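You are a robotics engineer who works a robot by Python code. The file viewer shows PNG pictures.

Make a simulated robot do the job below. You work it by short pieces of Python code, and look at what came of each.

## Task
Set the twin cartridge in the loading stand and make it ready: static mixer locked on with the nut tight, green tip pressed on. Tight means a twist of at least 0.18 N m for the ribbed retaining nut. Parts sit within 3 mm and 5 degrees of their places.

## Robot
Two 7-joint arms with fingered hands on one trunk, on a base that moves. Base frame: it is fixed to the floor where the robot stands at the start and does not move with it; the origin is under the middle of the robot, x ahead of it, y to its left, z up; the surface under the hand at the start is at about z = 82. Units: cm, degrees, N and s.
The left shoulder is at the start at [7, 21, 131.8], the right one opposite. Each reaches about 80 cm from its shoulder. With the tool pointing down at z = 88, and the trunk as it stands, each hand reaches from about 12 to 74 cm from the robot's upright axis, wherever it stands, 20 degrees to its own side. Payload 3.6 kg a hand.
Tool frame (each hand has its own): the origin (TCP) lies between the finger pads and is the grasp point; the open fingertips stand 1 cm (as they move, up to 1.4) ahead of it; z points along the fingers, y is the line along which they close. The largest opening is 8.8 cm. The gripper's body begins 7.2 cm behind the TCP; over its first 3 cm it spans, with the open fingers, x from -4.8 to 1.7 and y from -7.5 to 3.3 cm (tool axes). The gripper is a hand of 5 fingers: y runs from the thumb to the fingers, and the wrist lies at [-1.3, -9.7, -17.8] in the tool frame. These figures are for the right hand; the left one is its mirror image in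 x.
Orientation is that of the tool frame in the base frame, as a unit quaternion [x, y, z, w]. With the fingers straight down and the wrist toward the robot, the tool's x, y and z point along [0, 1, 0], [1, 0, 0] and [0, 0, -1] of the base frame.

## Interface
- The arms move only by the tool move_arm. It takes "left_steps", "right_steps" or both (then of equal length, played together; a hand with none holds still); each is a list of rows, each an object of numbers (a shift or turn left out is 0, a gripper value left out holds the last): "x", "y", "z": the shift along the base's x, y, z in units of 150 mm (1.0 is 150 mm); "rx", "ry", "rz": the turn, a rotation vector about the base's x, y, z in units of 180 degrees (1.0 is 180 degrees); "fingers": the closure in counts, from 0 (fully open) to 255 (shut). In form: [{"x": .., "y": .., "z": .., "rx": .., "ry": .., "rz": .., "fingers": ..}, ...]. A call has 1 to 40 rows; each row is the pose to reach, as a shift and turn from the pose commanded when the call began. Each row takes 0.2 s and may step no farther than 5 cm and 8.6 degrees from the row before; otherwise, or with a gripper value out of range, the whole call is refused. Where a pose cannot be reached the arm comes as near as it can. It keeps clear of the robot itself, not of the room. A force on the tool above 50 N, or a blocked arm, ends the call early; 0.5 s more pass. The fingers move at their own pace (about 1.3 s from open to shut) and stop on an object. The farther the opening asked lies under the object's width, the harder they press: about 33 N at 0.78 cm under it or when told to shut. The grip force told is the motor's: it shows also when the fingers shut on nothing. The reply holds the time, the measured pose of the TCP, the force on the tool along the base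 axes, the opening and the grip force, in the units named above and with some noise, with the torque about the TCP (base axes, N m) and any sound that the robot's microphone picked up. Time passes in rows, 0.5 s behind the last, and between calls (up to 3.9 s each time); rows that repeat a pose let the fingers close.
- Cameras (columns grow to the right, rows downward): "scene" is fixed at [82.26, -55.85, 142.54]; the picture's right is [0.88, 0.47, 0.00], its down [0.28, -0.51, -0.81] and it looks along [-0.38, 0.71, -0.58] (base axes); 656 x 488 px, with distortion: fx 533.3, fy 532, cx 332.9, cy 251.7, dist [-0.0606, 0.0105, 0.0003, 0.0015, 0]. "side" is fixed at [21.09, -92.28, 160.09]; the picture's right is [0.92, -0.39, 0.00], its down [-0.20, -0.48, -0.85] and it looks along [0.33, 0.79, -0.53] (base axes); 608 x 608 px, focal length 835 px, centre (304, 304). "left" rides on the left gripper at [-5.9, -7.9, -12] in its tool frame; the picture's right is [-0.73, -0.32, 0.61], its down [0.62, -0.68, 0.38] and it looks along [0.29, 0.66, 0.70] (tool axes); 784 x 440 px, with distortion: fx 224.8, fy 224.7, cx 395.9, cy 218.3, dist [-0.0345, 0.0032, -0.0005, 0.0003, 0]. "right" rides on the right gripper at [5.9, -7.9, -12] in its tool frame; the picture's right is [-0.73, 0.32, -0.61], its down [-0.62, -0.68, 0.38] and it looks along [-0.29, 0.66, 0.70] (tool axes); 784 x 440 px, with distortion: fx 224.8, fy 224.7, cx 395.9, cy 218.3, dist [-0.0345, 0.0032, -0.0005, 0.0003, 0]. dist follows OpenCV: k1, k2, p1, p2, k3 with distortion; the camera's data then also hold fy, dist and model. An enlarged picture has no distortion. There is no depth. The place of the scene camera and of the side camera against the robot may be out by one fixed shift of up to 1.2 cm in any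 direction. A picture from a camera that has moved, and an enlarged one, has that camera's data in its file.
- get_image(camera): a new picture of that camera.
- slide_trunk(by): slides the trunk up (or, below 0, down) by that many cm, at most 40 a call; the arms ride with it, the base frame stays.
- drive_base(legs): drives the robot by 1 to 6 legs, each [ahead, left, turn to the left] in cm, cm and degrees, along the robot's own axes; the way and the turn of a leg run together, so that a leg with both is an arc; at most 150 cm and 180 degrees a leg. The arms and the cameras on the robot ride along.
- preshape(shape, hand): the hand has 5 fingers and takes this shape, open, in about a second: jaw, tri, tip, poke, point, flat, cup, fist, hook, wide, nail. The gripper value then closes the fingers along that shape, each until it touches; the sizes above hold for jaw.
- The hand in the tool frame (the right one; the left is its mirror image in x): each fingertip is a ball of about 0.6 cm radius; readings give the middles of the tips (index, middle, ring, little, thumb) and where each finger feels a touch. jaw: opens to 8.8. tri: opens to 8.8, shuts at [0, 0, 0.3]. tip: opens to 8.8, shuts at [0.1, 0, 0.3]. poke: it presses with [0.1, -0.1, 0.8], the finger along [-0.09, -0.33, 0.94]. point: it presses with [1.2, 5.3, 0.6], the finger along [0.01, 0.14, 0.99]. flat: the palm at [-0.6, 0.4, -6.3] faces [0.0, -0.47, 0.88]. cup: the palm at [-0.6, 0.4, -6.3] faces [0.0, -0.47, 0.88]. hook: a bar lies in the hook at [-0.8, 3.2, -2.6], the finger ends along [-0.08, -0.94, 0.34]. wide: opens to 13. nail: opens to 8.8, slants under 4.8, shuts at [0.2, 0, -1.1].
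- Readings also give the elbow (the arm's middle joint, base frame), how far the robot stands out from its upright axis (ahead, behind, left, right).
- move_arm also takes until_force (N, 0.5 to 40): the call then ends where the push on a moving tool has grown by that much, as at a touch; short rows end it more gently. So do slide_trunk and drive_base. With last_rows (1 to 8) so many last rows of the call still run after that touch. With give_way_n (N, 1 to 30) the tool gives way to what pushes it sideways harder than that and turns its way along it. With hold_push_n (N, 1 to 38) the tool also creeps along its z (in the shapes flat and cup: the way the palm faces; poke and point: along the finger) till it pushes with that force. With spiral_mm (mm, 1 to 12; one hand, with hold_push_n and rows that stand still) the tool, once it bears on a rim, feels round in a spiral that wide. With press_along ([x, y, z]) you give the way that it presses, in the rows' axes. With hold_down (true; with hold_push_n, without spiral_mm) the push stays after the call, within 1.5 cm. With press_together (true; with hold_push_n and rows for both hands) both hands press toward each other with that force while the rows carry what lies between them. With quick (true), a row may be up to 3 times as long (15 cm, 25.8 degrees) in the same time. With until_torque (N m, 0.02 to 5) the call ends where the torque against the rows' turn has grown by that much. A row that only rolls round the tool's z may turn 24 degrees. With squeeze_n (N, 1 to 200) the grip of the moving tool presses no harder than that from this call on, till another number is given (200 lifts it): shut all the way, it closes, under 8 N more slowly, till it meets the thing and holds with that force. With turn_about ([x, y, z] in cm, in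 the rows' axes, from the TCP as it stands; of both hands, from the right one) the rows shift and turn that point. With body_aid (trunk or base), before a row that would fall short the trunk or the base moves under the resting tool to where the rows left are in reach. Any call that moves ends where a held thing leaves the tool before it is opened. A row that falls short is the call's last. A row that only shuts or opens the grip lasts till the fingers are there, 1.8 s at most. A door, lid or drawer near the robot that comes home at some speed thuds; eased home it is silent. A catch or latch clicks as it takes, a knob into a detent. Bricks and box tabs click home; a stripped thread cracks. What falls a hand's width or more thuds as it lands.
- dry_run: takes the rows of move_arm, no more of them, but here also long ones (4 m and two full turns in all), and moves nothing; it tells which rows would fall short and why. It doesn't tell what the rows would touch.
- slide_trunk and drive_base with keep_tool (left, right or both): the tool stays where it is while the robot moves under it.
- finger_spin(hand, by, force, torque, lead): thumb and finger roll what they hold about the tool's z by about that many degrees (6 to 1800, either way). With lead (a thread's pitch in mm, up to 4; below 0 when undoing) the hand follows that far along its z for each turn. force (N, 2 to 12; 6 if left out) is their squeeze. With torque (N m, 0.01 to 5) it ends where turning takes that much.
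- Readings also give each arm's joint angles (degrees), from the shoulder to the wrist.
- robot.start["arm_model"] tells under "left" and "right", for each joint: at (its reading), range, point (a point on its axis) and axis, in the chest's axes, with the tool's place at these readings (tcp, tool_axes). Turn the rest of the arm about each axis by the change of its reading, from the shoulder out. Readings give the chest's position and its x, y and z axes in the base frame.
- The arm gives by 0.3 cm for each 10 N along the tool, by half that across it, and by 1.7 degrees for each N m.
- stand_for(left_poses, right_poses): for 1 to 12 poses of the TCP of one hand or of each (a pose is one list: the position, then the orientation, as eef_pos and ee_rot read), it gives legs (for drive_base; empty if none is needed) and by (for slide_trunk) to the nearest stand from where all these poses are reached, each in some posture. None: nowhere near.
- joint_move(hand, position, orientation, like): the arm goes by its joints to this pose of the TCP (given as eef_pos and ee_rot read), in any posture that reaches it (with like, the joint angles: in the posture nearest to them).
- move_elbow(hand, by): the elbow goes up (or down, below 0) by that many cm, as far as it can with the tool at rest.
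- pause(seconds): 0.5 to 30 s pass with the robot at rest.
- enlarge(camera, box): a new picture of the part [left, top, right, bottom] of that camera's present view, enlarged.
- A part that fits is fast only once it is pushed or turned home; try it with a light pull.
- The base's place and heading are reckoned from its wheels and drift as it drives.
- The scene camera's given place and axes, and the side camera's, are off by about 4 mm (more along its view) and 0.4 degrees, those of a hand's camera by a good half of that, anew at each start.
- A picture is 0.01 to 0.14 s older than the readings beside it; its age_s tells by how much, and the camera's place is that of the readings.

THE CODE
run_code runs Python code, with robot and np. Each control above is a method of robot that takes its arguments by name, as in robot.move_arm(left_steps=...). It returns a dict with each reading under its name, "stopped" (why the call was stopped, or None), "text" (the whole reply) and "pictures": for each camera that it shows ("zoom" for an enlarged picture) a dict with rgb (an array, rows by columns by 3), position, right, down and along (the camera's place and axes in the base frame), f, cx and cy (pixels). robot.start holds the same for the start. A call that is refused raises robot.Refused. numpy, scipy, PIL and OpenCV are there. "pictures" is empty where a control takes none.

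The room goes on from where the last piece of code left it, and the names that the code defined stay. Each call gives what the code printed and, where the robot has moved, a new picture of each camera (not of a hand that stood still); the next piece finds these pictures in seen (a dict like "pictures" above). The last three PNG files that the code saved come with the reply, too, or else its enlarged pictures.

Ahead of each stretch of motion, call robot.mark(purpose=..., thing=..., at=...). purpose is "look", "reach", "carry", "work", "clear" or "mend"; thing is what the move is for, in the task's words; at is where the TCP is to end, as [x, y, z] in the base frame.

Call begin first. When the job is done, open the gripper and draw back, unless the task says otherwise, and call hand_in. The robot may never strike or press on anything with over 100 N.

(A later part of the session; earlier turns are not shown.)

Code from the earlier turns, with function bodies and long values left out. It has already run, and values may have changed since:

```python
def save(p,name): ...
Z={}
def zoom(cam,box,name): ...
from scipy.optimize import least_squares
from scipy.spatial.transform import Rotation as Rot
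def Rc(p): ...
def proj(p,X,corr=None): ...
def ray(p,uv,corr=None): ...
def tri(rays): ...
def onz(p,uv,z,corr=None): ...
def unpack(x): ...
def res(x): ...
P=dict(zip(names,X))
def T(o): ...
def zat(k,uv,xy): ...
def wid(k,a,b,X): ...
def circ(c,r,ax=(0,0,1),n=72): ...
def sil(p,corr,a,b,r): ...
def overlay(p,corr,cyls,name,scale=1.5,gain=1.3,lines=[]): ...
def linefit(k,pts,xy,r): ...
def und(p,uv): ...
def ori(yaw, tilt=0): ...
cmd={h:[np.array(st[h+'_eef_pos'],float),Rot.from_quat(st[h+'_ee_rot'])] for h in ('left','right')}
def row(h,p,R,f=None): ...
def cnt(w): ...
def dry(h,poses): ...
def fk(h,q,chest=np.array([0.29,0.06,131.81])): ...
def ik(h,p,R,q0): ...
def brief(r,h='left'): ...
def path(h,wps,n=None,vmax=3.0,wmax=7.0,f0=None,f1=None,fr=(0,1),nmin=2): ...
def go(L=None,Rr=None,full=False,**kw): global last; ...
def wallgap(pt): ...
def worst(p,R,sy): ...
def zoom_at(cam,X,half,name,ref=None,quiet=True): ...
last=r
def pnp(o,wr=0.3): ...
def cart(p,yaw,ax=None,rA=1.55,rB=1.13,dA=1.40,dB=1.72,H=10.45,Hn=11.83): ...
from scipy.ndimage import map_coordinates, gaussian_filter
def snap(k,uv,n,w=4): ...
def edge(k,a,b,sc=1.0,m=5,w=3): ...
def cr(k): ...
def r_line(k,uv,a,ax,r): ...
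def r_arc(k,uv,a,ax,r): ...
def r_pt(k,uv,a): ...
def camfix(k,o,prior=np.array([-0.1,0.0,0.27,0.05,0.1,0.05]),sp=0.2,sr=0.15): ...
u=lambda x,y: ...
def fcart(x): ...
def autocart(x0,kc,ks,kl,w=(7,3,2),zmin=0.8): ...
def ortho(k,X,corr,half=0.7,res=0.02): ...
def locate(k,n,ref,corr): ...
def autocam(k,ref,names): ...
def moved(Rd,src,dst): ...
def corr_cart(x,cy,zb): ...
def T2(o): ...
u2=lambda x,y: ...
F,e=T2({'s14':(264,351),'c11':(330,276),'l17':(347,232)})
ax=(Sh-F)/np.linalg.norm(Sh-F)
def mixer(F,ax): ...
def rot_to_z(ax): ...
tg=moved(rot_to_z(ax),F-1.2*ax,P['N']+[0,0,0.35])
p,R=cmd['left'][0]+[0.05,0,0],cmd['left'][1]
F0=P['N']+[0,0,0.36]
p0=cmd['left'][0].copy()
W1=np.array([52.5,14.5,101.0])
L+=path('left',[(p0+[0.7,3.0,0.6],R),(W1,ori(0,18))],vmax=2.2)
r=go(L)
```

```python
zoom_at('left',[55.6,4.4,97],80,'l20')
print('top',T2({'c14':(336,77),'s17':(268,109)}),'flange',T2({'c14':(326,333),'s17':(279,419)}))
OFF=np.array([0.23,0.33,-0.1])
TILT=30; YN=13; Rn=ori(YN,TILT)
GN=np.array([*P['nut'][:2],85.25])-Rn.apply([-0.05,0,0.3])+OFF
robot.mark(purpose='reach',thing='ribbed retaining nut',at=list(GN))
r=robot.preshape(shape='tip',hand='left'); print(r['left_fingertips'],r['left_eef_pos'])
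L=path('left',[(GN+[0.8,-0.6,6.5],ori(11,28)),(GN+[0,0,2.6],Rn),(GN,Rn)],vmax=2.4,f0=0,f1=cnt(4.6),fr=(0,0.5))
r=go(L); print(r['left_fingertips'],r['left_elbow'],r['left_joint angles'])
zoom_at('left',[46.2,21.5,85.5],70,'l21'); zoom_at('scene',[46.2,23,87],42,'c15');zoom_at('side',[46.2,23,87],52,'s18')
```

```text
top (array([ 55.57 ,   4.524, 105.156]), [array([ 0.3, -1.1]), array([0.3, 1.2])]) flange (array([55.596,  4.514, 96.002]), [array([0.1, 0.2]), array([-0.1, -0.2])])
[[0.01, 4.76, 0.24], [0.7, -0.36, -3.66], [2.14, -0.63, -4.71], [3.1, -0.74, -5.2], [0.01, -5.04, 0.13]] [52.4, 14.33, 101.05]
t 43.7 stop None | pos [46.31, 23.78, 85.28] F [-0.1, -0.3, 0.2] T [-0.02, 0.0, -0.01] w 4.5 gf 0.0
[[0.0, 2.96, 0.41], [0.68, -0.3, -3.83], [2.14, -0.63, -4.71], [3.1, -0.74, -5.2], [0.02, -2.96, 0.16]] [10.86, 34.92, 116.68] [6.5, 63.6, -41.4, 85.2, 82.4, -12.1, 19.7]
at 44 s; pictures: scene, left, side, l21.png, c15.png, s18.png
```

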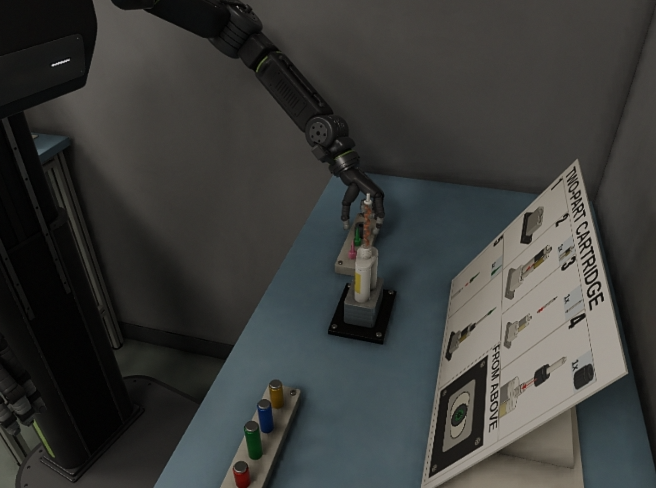

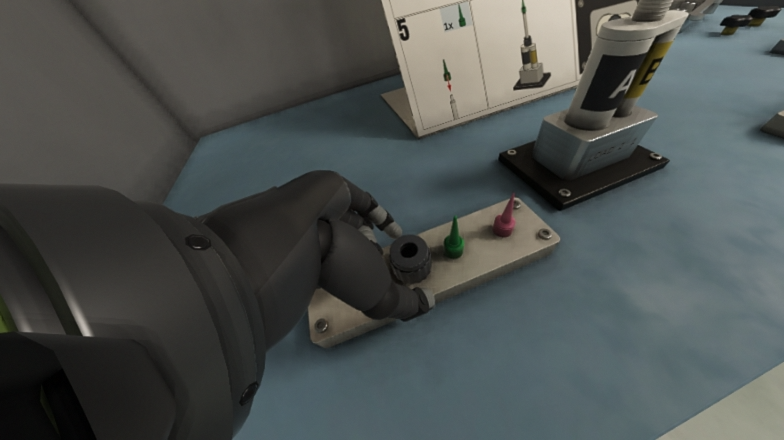

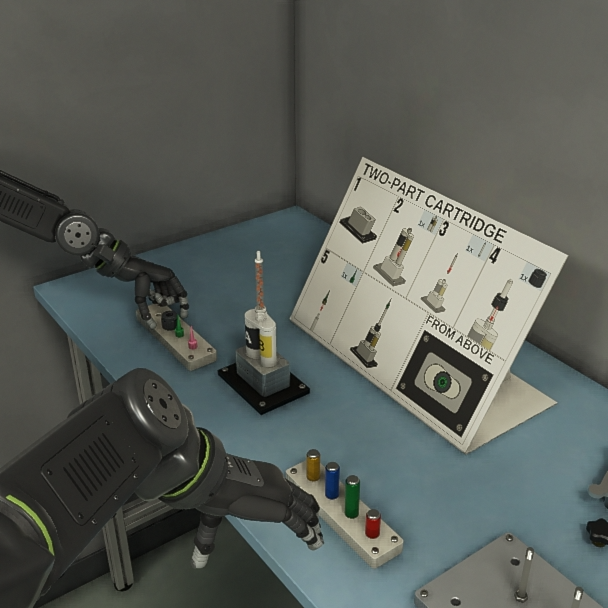

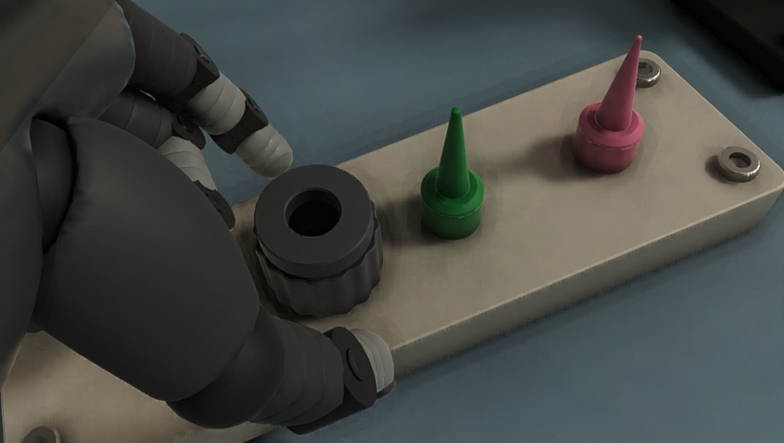

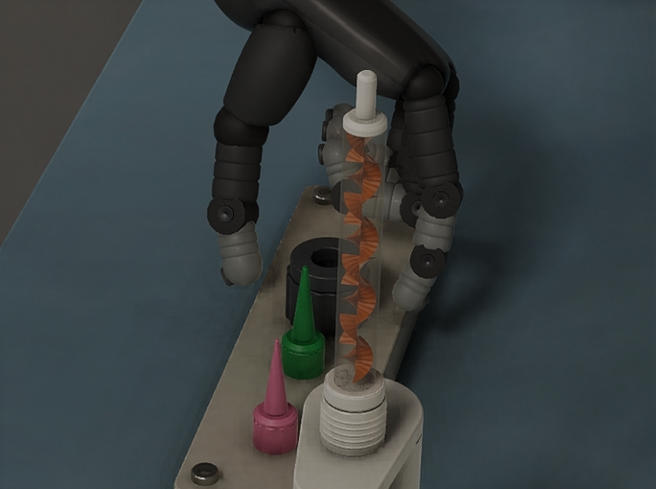

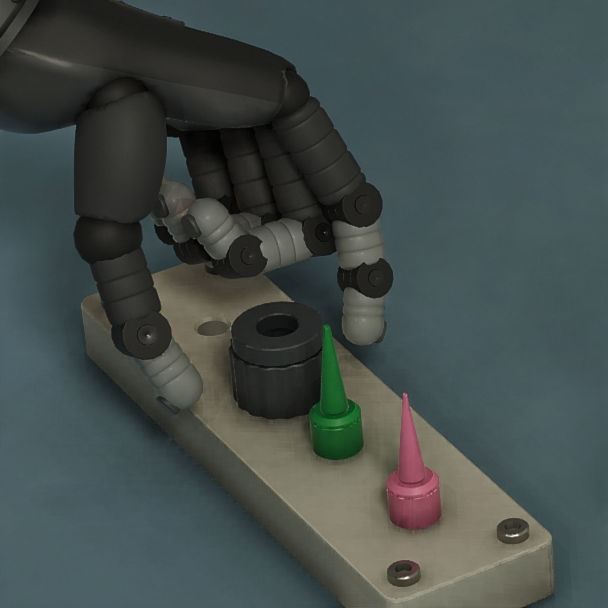

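```python
camfix('l21',{'RNR':(739,160),'RFR':(645,71),'pink':(639,37),'green':(457,108),'nut':(314,211)})
Rz=Rot.from_euler('z',YN,degrees=True)
for n,i,o in (('thumb',4,{'s18':(181,388),'c15':(241,265)}),('index',0,{'s18':(363,325),'c15':(409,291),'l21':(272,157)})):
    X,e=T2(o); print(n,X,e,Rz.inv().apply(X-[*P['nut'][:2],85.25]),'cmd-world',GN+Rn.apply(last['left_fingertips'][i])-X)
print(Z['l21']['position']+cr('l21')[:3]-Rn.apply([-5.9,-7.9,-12]),GN)
```

```text
l21 [-0.242 -0.066  0.308  0.094  0.06   0.085] [ 0.5  1.1 -3.1 -1.6  2.1 -0.4 -0.1  1.5  0.1 -0.8]
thumb [43.224 22.536 85.274] [array([-0.6, -1.6]), array([-0.1,  1.4])] [-3.032  0.206  0.024] cmd-world [ 0.317  0.273 -0.038]
index [48.82  23.89  85.152] [array([-1.8, -0.4]), array([-0.7,  2. ]), array([-1.5, -2.4])] [ 2.725  0.266 -0.098] cmd-world [ 0.522  0.112 -0.122]
[45.985 23.623 85.485] [46.411 23.536 85.385]
at 44 s; pictures: none, as the robot has not moved
```

```python
GN2=GN+Rz.apply([0.15,-0.23,0.04])
robot.mark(purpose='reach',thing='ribbed retaining nut',at=list(GN2))
L=[(GN2,Rn,cnt(3.9)),(GN2,Rn,cnt(3.3)),(GN2,Rn,255),(GN2,Rn,255)]
r=go(L,squeeze_n=12); print(r['left_fingertips'],r.get('left_touch'),r.get('left_mean force'))
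zoom_at('left',[46.2,21.5,85.5],70,'l22'); zoom_at('scene',[46.2,23,87],42,'c16');zoom_at('side',[46.2,23,87],52,'s19')
```

```text
t 45.9 stop None | pos [46.47, 23.62, 85.33] F [-0.3, -0.3, -0.4] T [0.0, 0.02, -0.03] w 2.32 gf 12.6
[[0.04, 1.59, 0.31], [0.68, -0.29, -4.74], [2.07, -0.62, -5.19], [3.05, -0.67, -5.68], [-0.02, -1.77, 0.29]] [[-0.01, 1.32, 0.28], None, None, None, [-0.05, -1.39, 0.16]] [-0.18, -0.01, -0.24]
at 46 s; pictures: scene, left, side, l22.png, c16.png, s19.png
```

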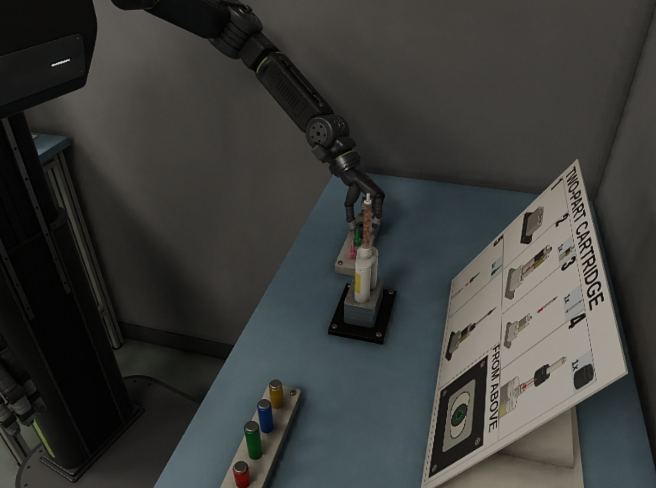

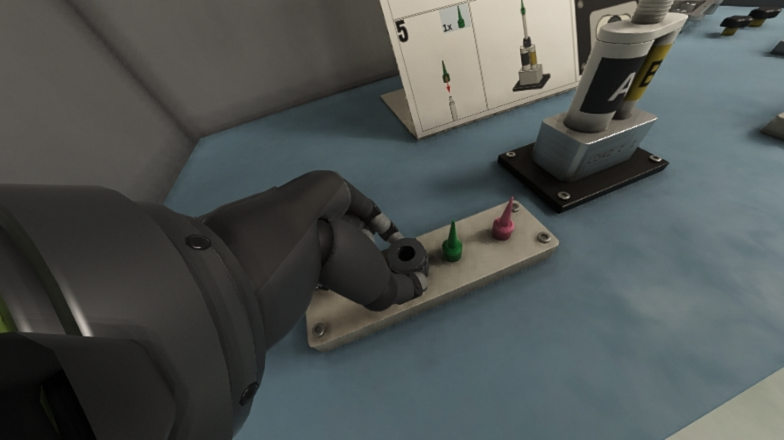

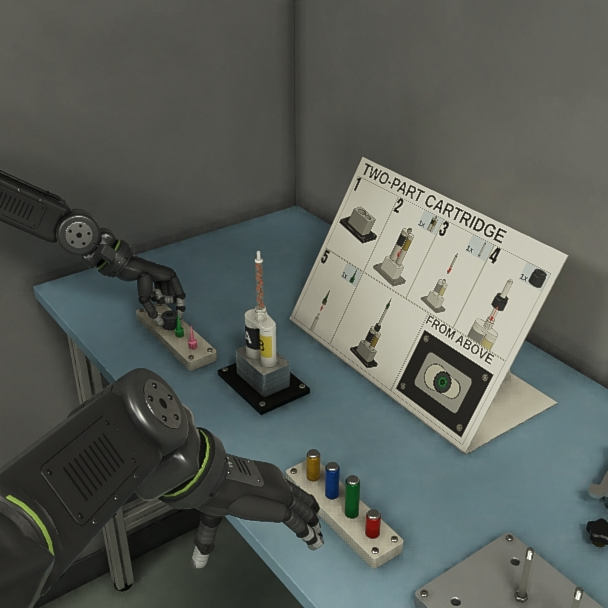

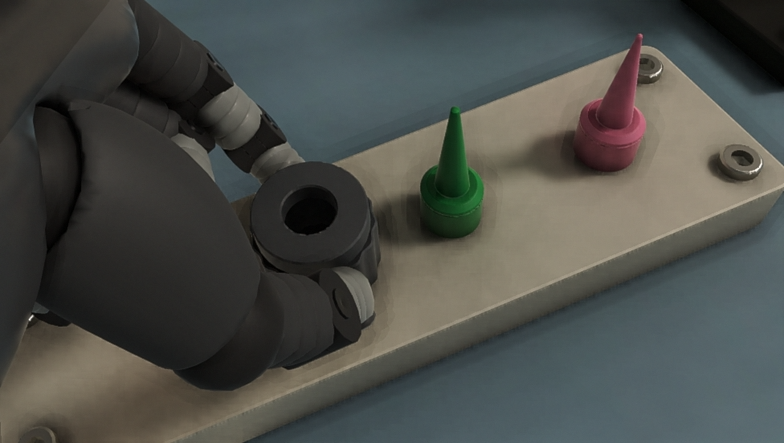

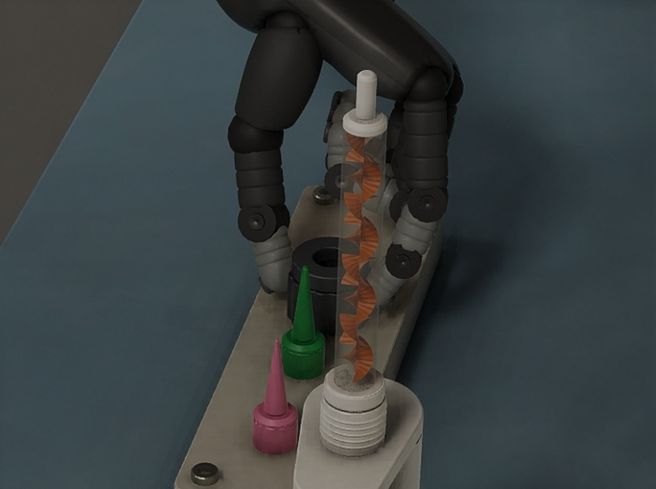

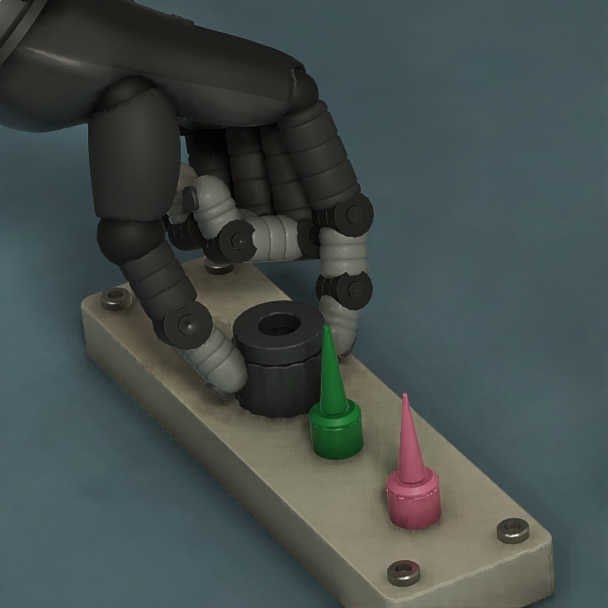

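```python
def gp(X,yaw,tilt=30): 
    R=ori(yaw,tilt); return (np.array(X,float)-R.apply([0,0,0.3])+OFF,R)
for y in (30,45,60,75):
    t=dry('left',[gp([46.2,23,90],13),gp([55.6,8,107.5],y),gp([55.6,4.5,107],y),gp([55.6,4.5,101],y),gp([55.6,4.5,96],y)]+[gp([55.6,4.5,96],a) for a in (30,0,-30,-50,-60,-70)]); print(y,t.split('left fingertips')[0])
t=dry('left',[gp([46.2,23,90],13),gp([55.6,8,107.5],30),gp([55.6,4.5,96],30)]+[gp([55.6,4.5,96],a) for a in (0,-30,-60,-30,0,30,60,70,80,90,100,110)]); print(t.split('left fingertips')[0])
```

```text
30 every row is in reach

45 every row is in reach

60 every row is in reach

75 left hand would fall short: row 3, 4, 5 (row 3: joint 6, 7 at its end (1 is at the shoulder); short by 3.5 cm and 0.0 degrees; another posture of the arm reaches the last pose; with body_aid the robot looks for a place from which the rows are in reach)

left hand would fall short: row 12, 13, 14, 15 (row 12: the arm would meet the robot's body; short by 0.0 cm and 4.0 degrees; another posture of the arm reaches the last pose; with body_aid the robot looks for a place from which the rows are in reach)
at 46 s; pictures: scene, side
```

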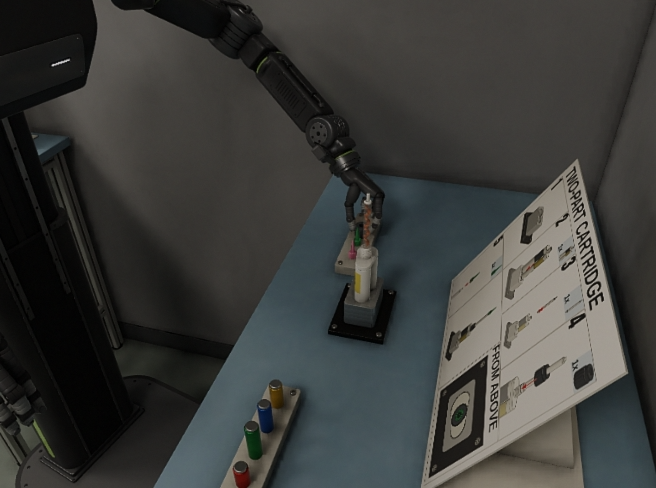

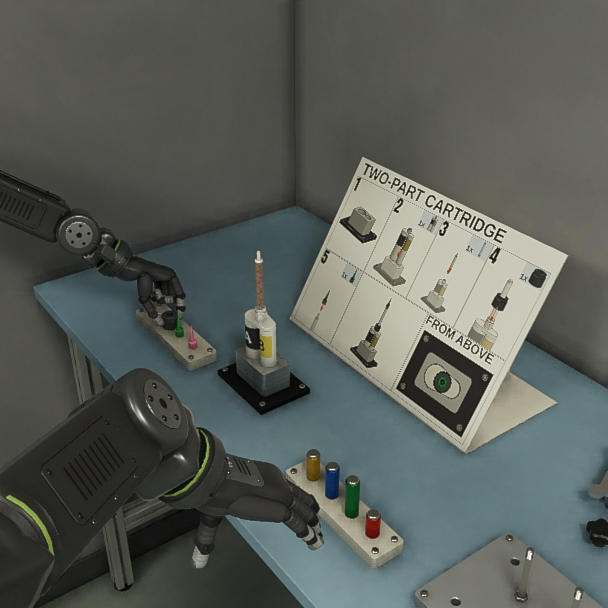

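```python
YH=45
ph,Rh=moved(Rot.from_euler('z',YH-YN,degrees=True),[46.26,23.04,84.08],[55.57,4.52,105.7])
robot.mark(purpose='carry',thing='ribbed retaining nut',at=[ph[0],ph[1],96.2])
L=path('left',[(GN2+[0,0.05,2.2],Rn),(GN2+[0.9,-0.6,6.5],ori(16,30)),(ph+[-4.5,9.5,-4],ori(32,30)),(ph+[-1.7,3.5,0.7],ori(41,30)),(ph,Rh)],vmax=2.6)
L+=[L[-1]]
r=go(L); print(r['left_fingertips'],r.get('left_touch'),r['left_elbow'],r['left_joint angles'])
zoom_at('left',[55.6,4.5,104.5],60,'l23'); zoom_at('scene',[55.6,4.5,105],42,'c17');zoom_at('side',[55.6,4.5,105],51,'s20')
```

```text
t 49.7 stop None | pos [55.81, 5.05, 106.91] F [0.2, -0.1, -0.2] T [0.03, -0.01, 0.0] w 2.13 gf 11.8
[[-0.09, 1.6, 0.41], [0.78, -0.24, -4.89], [2.15, -0.39, -5.49], [3.17, -0.48, -5.87], [-0.02, -1.77, 0.29]] [[-0.15, 1.28, 0.28], None, None, None, [-0.04, -1.36, 0.14]] [26.0, 30.12, 121.49] [59.5, 50.1, -72.7, 117.2, 24.8, -80.9, 121.1]
at 50 s; pictures: scene, left, side, l23.png, c17.png, s20.png
```

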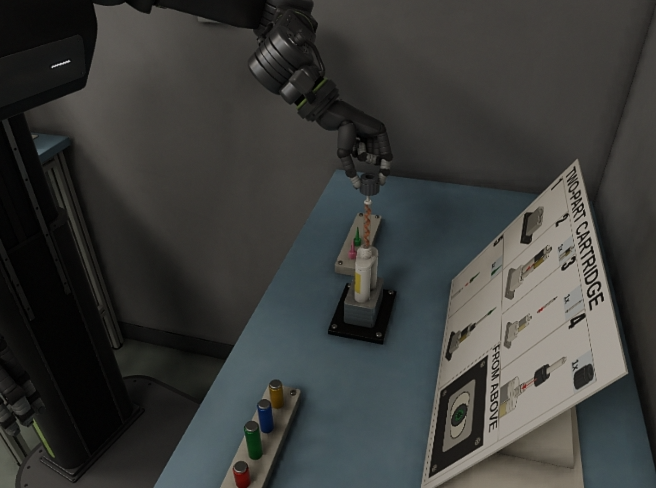

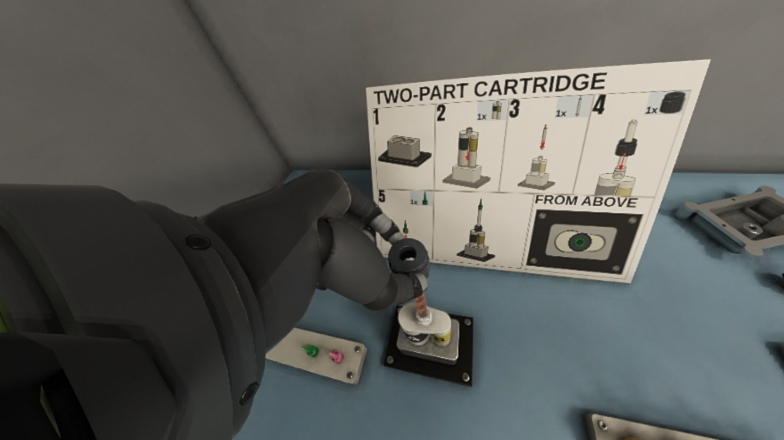

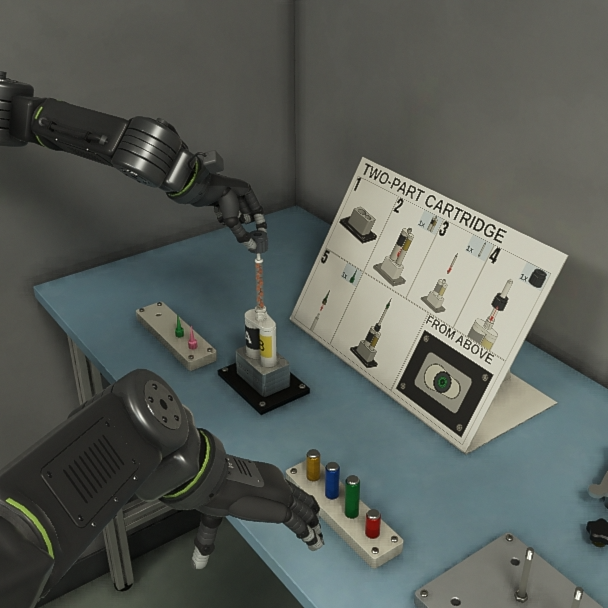

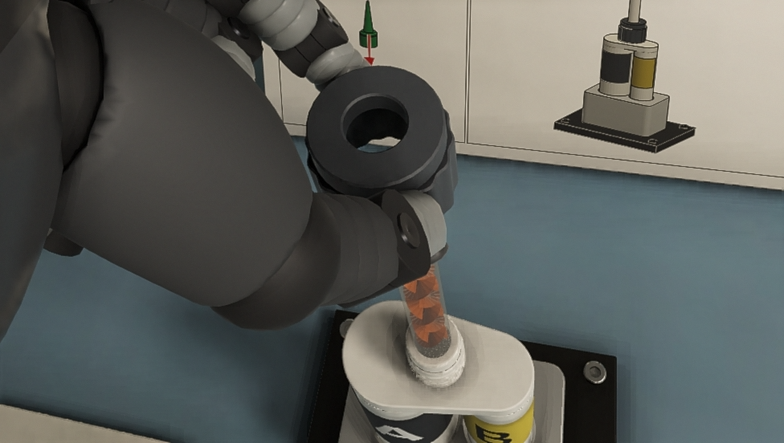

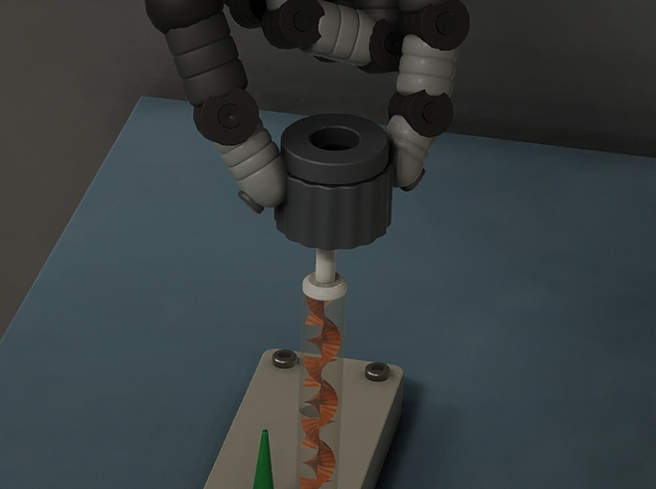

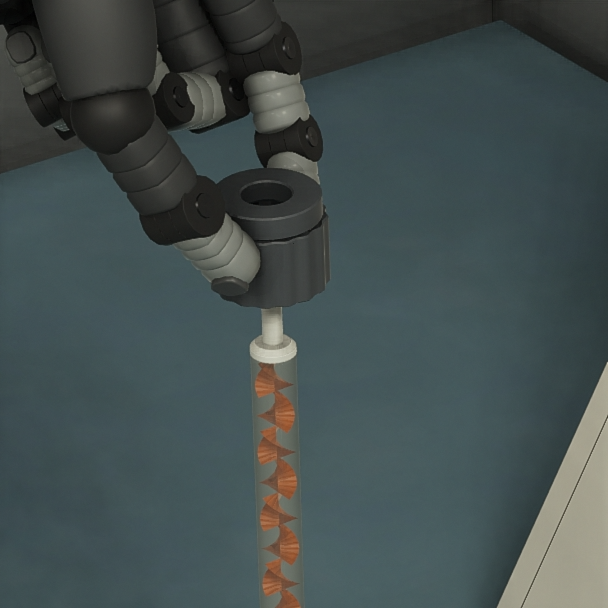

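```python
def axis_of(a,b): return Rot.from_rotvec(np.radians([a,b,0])).apply([0,0,1.])
def circ_obs(k,cen,ax,r,angs,w):
    c=np.array(Z[k]['position']); v=cen-c; v-=(v@ax)*ax; v/=np.linalg.norm(v); out=[]
    for a in angs:   # 0 = far side, positive = to the left as seen
        vv=Rot.from_rotvec(ax*np.radians(a)).apply(v); tt=np.cross(ax,vv)
        uv=proj(Z[k],cen+r*vv,cr(k)); t2=proj(Z[k],cen+r*vv+0.01*tt,cr(k))-uv
        out.append(snap1(k,uv,(-t2[1],t2[0]),w))
    return out
def snap1(k,uv,n,w=4):
    if ('g',k) not in GI: GI[('g',k)]=gaussian_filter(np.sqrt(np.asarray(Z[k]['rgb']).astype(float)),(0.9,0.9,0))
    im=GI[('g',k)]; n=np.array(n,float); n/=np.linalg.norm(n); t=np.array([-n[1],n[0]]); s=np.arange(-w,w+.01,0.25); pr=0
    for a in (-1.5,0,1.5):
        pts=np.array(uv)+s[:,None]*n+a*t
        pr=pr+np.stack([map_coordinates(im[...,c],[pts[:,1],pts[:,0]],order=1,mode='nearest') for c in range(3)],1)
    g=np.linalg.norm(np.gradient(gaussian_filter(pr,(2,0)),axis=0),axis=1); return np.array(uv)+s[np.argmax(g)]*n
GI={}
def nutm(top,ax): return [(top-0.6*ax,top,1.3),(top-2.2*ax,top-0.6*ax,1.39),(top-0.01*ax,top,0.6)]
camfix('l23',{'SFR':(595,371)})
top,e=T2({'c17':(334,138),'s20':(266,192),'l23':(375,124)}); print(top,e)
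bot,e=T2({'c17':(332,224),'s20':(271,280)}); print(bot,e)
msh,e=T2({'c17':(325,284),'s20':(273,346)}); print('mixer shoulder',msh,e)
x=np.r_[top,0,0,1.29,0.6]
for w in (5,3,2):
    ax=axis_of(x[3],x[4]); O=[]
    for k,an in (('c17',range(-80,81,20)),('s20',range(-90,41,20)),('l23',range(-90,91,20))):
        O+=[(k,uv,5) for uv in circ_obs(k,x[:3],ax,x[5],an,w)]
        O+=[(k,uv,6) for uv in circ_obs(k,x[:3],ax,x[6],range(90,271,20),w)]
    s=least_squares(lambda x:np.array([r_arc(k,uv,x[:3],axis_of(x[3],x[4]),x[i]) for k,uv,i in O]),x,loss='cauchy',f_scale=0.015); x=s.x
print(x,np.median(abs(s.fun))); ax=axis_of(x[3],x[4]); print(ax,'bottom',x[:3]-2.2*ax)
for k in ('c17','s20','l23'): overlay(Z[k],cr(k),nutm(x[:3],ax),'o'+k+'.png',gain=1.6,scale=1.8)
```

```text
l23 [-0.284  0.011  0.215  0.054  0.173  0.052] [-0.2  0.4]
[ 55.618   4.649 107.82 ] [array([ 0.5, -1.9]), array([2.3, 0.9]), array([-1.1,  2.4])]
[ 55.645   4.693 105.467] [array([ 0.6, -2.1]), array([0.5, 2.1])]
mixer shoulder [ 55.589   4.547 103.82 ] [array([ 0.4, -1.3]), array([0.4, 1.4])]
[ 55.676   4.673 107.748   0.743  -0.268   1.313   0.539] 0.010075649174153233
[-0.005 -0.013  1.   ] bottom [ 55.686   4.701 105.548]
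at 50 s; pictures: oc17.png, os20.png, ol23.png
```

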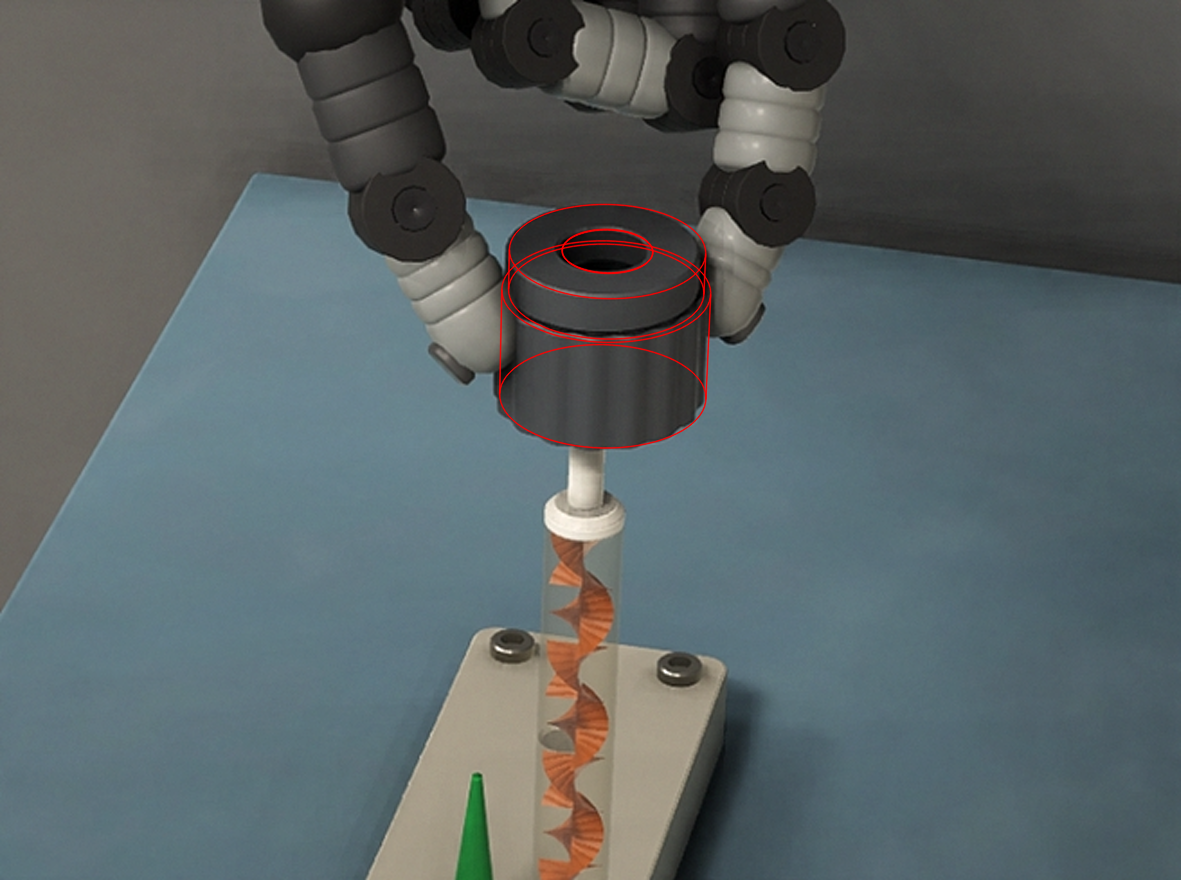

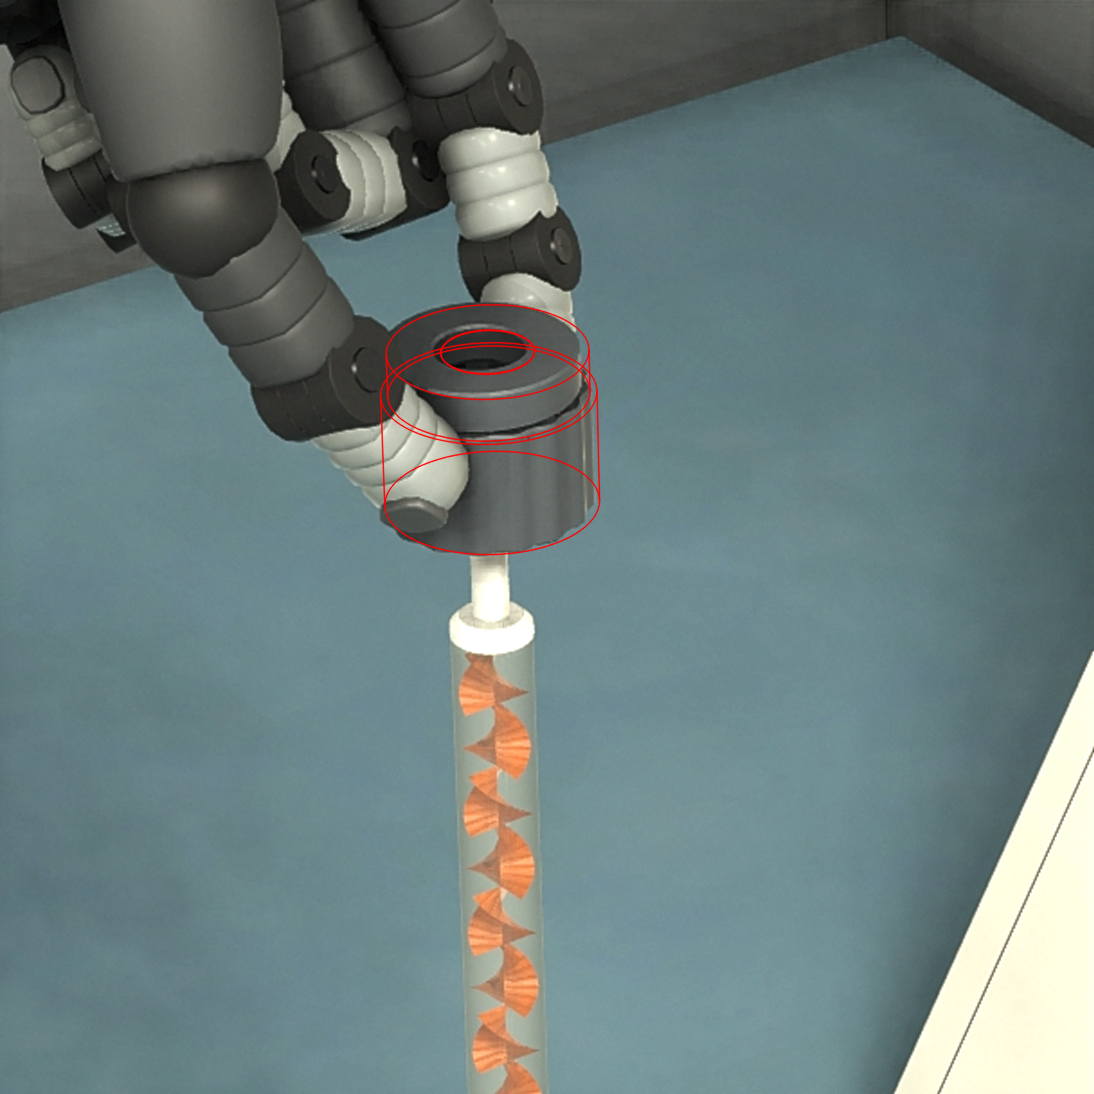

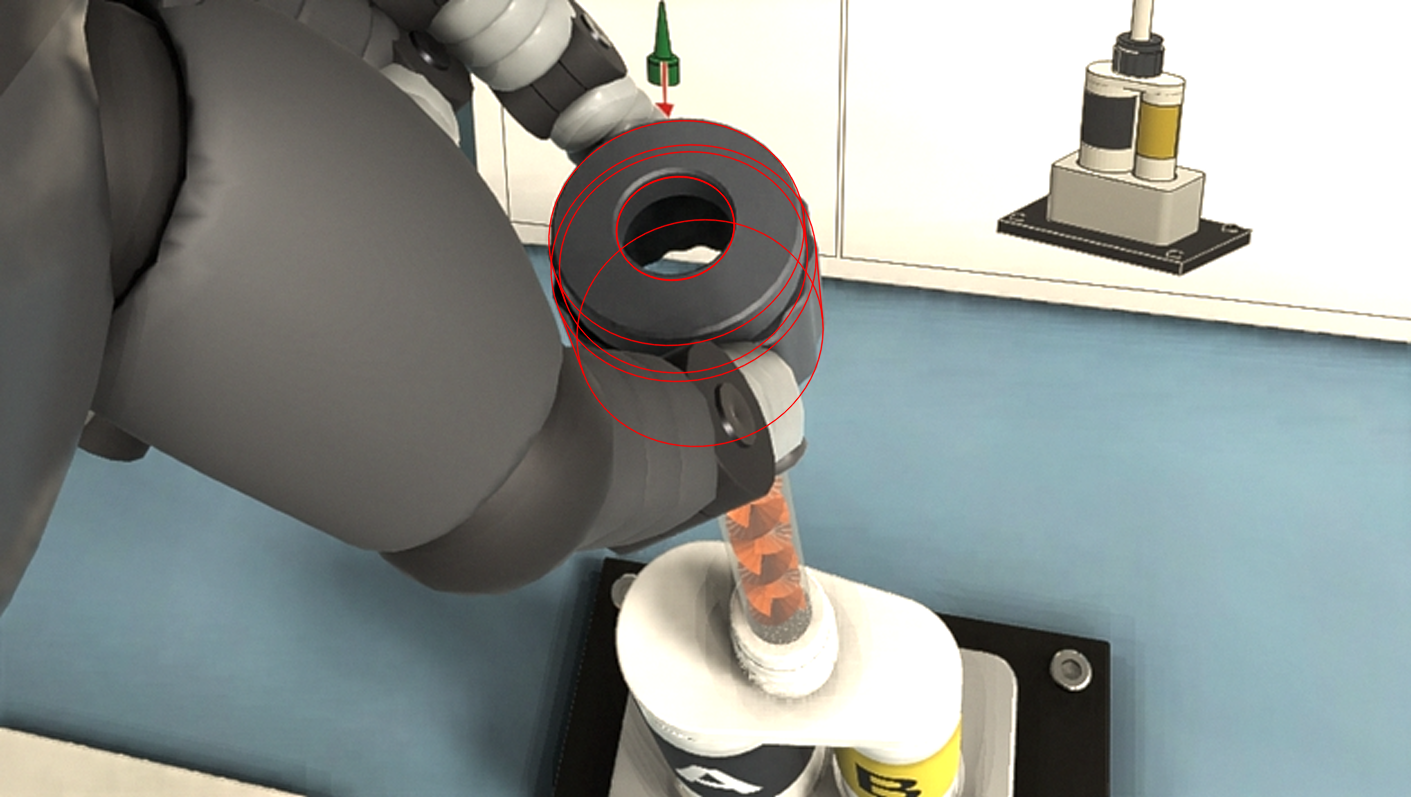

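```python
p,R=cmd['left'][0]+[-0.04,-0.12,0],Rot.from_rotvec(np.radians([-0.8,0.4,0]))*cmd['left'][1]
ds=[0.3,0.8,1.3,1.8,2.3,2.7,3.0,3.3,3.6,3.9,4.2,4.6,5.1,5.6,6.1,6.6,7.1,7.6,8.1,8.6,9.0,9.3,9.55,9.8,10.0,10.2,10.4,10.6,10.8,11.0,11.2,11.4,11.6]
L=[(p+[0.02*d/10,-0.04*d/10,-d],R) for d in ds]
r=go(L,until_force=3); print(r['left_fingertips'],r.get('left_touch'),r['left_elbow'],r['left_joint angles']); print('went',106.91-r['left_eef_pos'][2])
zoom_at('left',[55.6,4.5,98],80,'l24'); zoom_at('scene',[55.6,4.5,100],55,'c18');zoom_at('side',[55.6,4.5,100],60,'s21')
```

```text
t 56.5 stop stopped in row 31 (left hand): the force on the tool changed by as much as was asked; the commanded pose now lies on the row's line, as far along as the tool got | pos [55.78, 4.76, 96.32] F [-1.2, -0.1, 0.9] T [0.01, -0.03, -0.02] w 2.16 gf 11.6
[[-0.09, 1.6, 0.41], [0.78, -0.24, -4.89], [2.15, -0.39, -5.49], [3.17, -0.48, -5.87], [-0.02, -1.77, 0.29]] [[-0.07, 1.27, 0.27], None, None, None, [0.02, -1.5, 0.18]] [25.46, 28.65, 117.93] [51.8, 46.5, -80.4, 106.2, 13.2, -68.9, 129.0]
went 10.590000000000003
at 56 s; pictures: scene, left, side, l24.png, c18.png, s21.png
```

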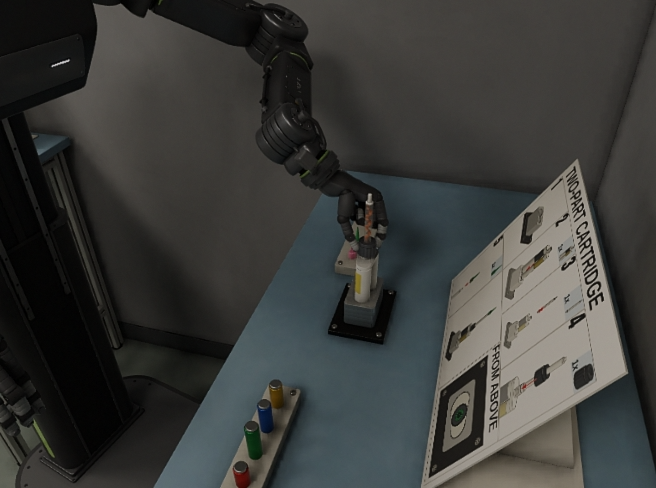

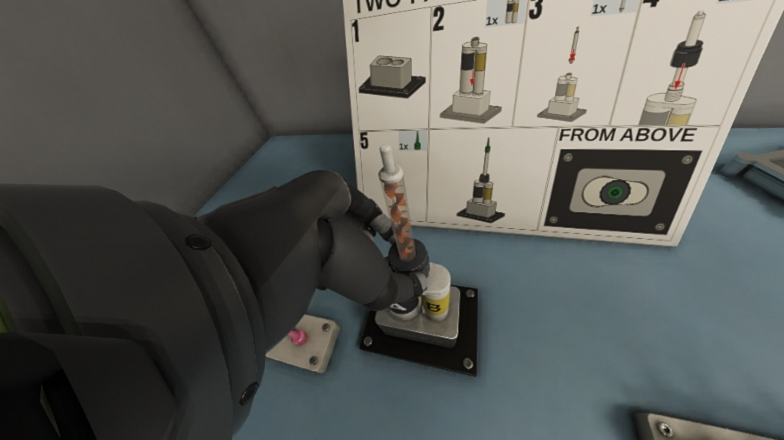

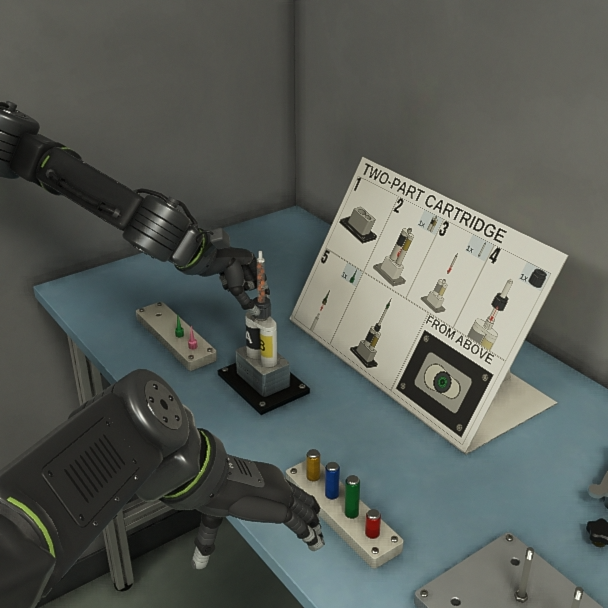

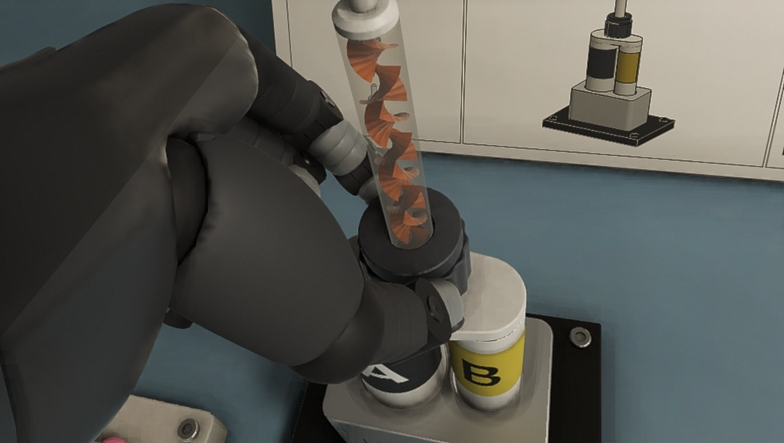

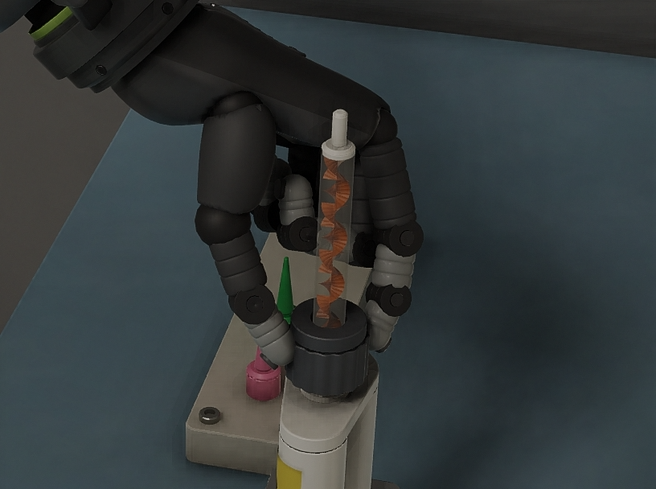

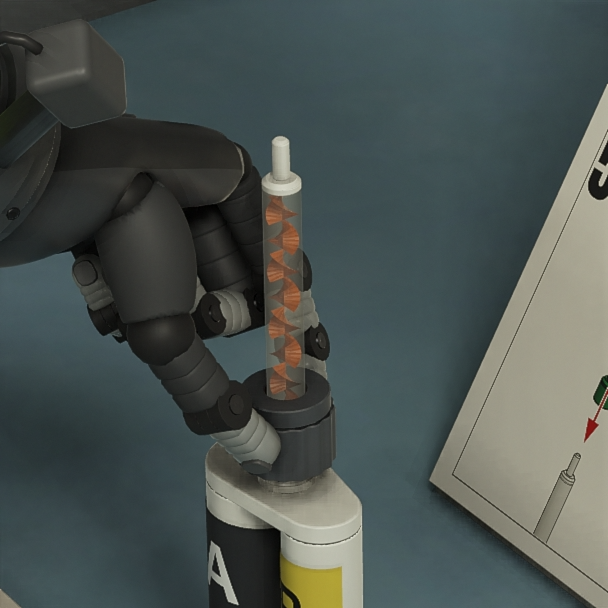

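```python
print('nut top',T2({'c18':(330,319),'s21':(287,390)}))
print('mixer top',T2({'c18':(340,113),'s21':(280,140)}))
def nutfit(kc,ks,x0,ws=(6,4,2),angs=(list(range(-90,-29,10))+list(range(30,91,10)))):
    x=np.array(x0,float); up=np.array([0,0,1.])
    for w in ws:
        O=[(k,uv) for k in (kc,ks) for uv in circ_obs(k,x,up,1.3,angs,w)]
        s=least_squares(lambda x:np.array([r_arc(k,uv,x,up,1.3) for k,uv in O]),x,loss='cauchy',f_scale=0.015); x=s.x
    return x,np.median(abs(s.fun))
nt,e=nutfit('c18','s21',[55.75,4.5,97.2]); print(nt,e)
for k in ('c18','s21'): overlay(Z[k],cr(k),nutm(nt,np.array([0,0,1.])),'o'+k+'.png',gain=1.6,scale=1.6)
print(p,cmd['left'][0])
```

```text
nut top (array([55.802,  4.485, 97.11 ]), [array([ 0.2, -0.3]), array([0.1, 0.4])])
mixer top (array([ 55.828,   4.509, 105.12 ]), [array([ 0.3, -1. ]), array([0.3, 1.2])])
[55.748  4.525 97.111] 0.010192950145103264
[ 55.874   4.773 107.045] [55.78  4.76 96.32]
at 56 s; pictures: oc18.png, os21.png
```

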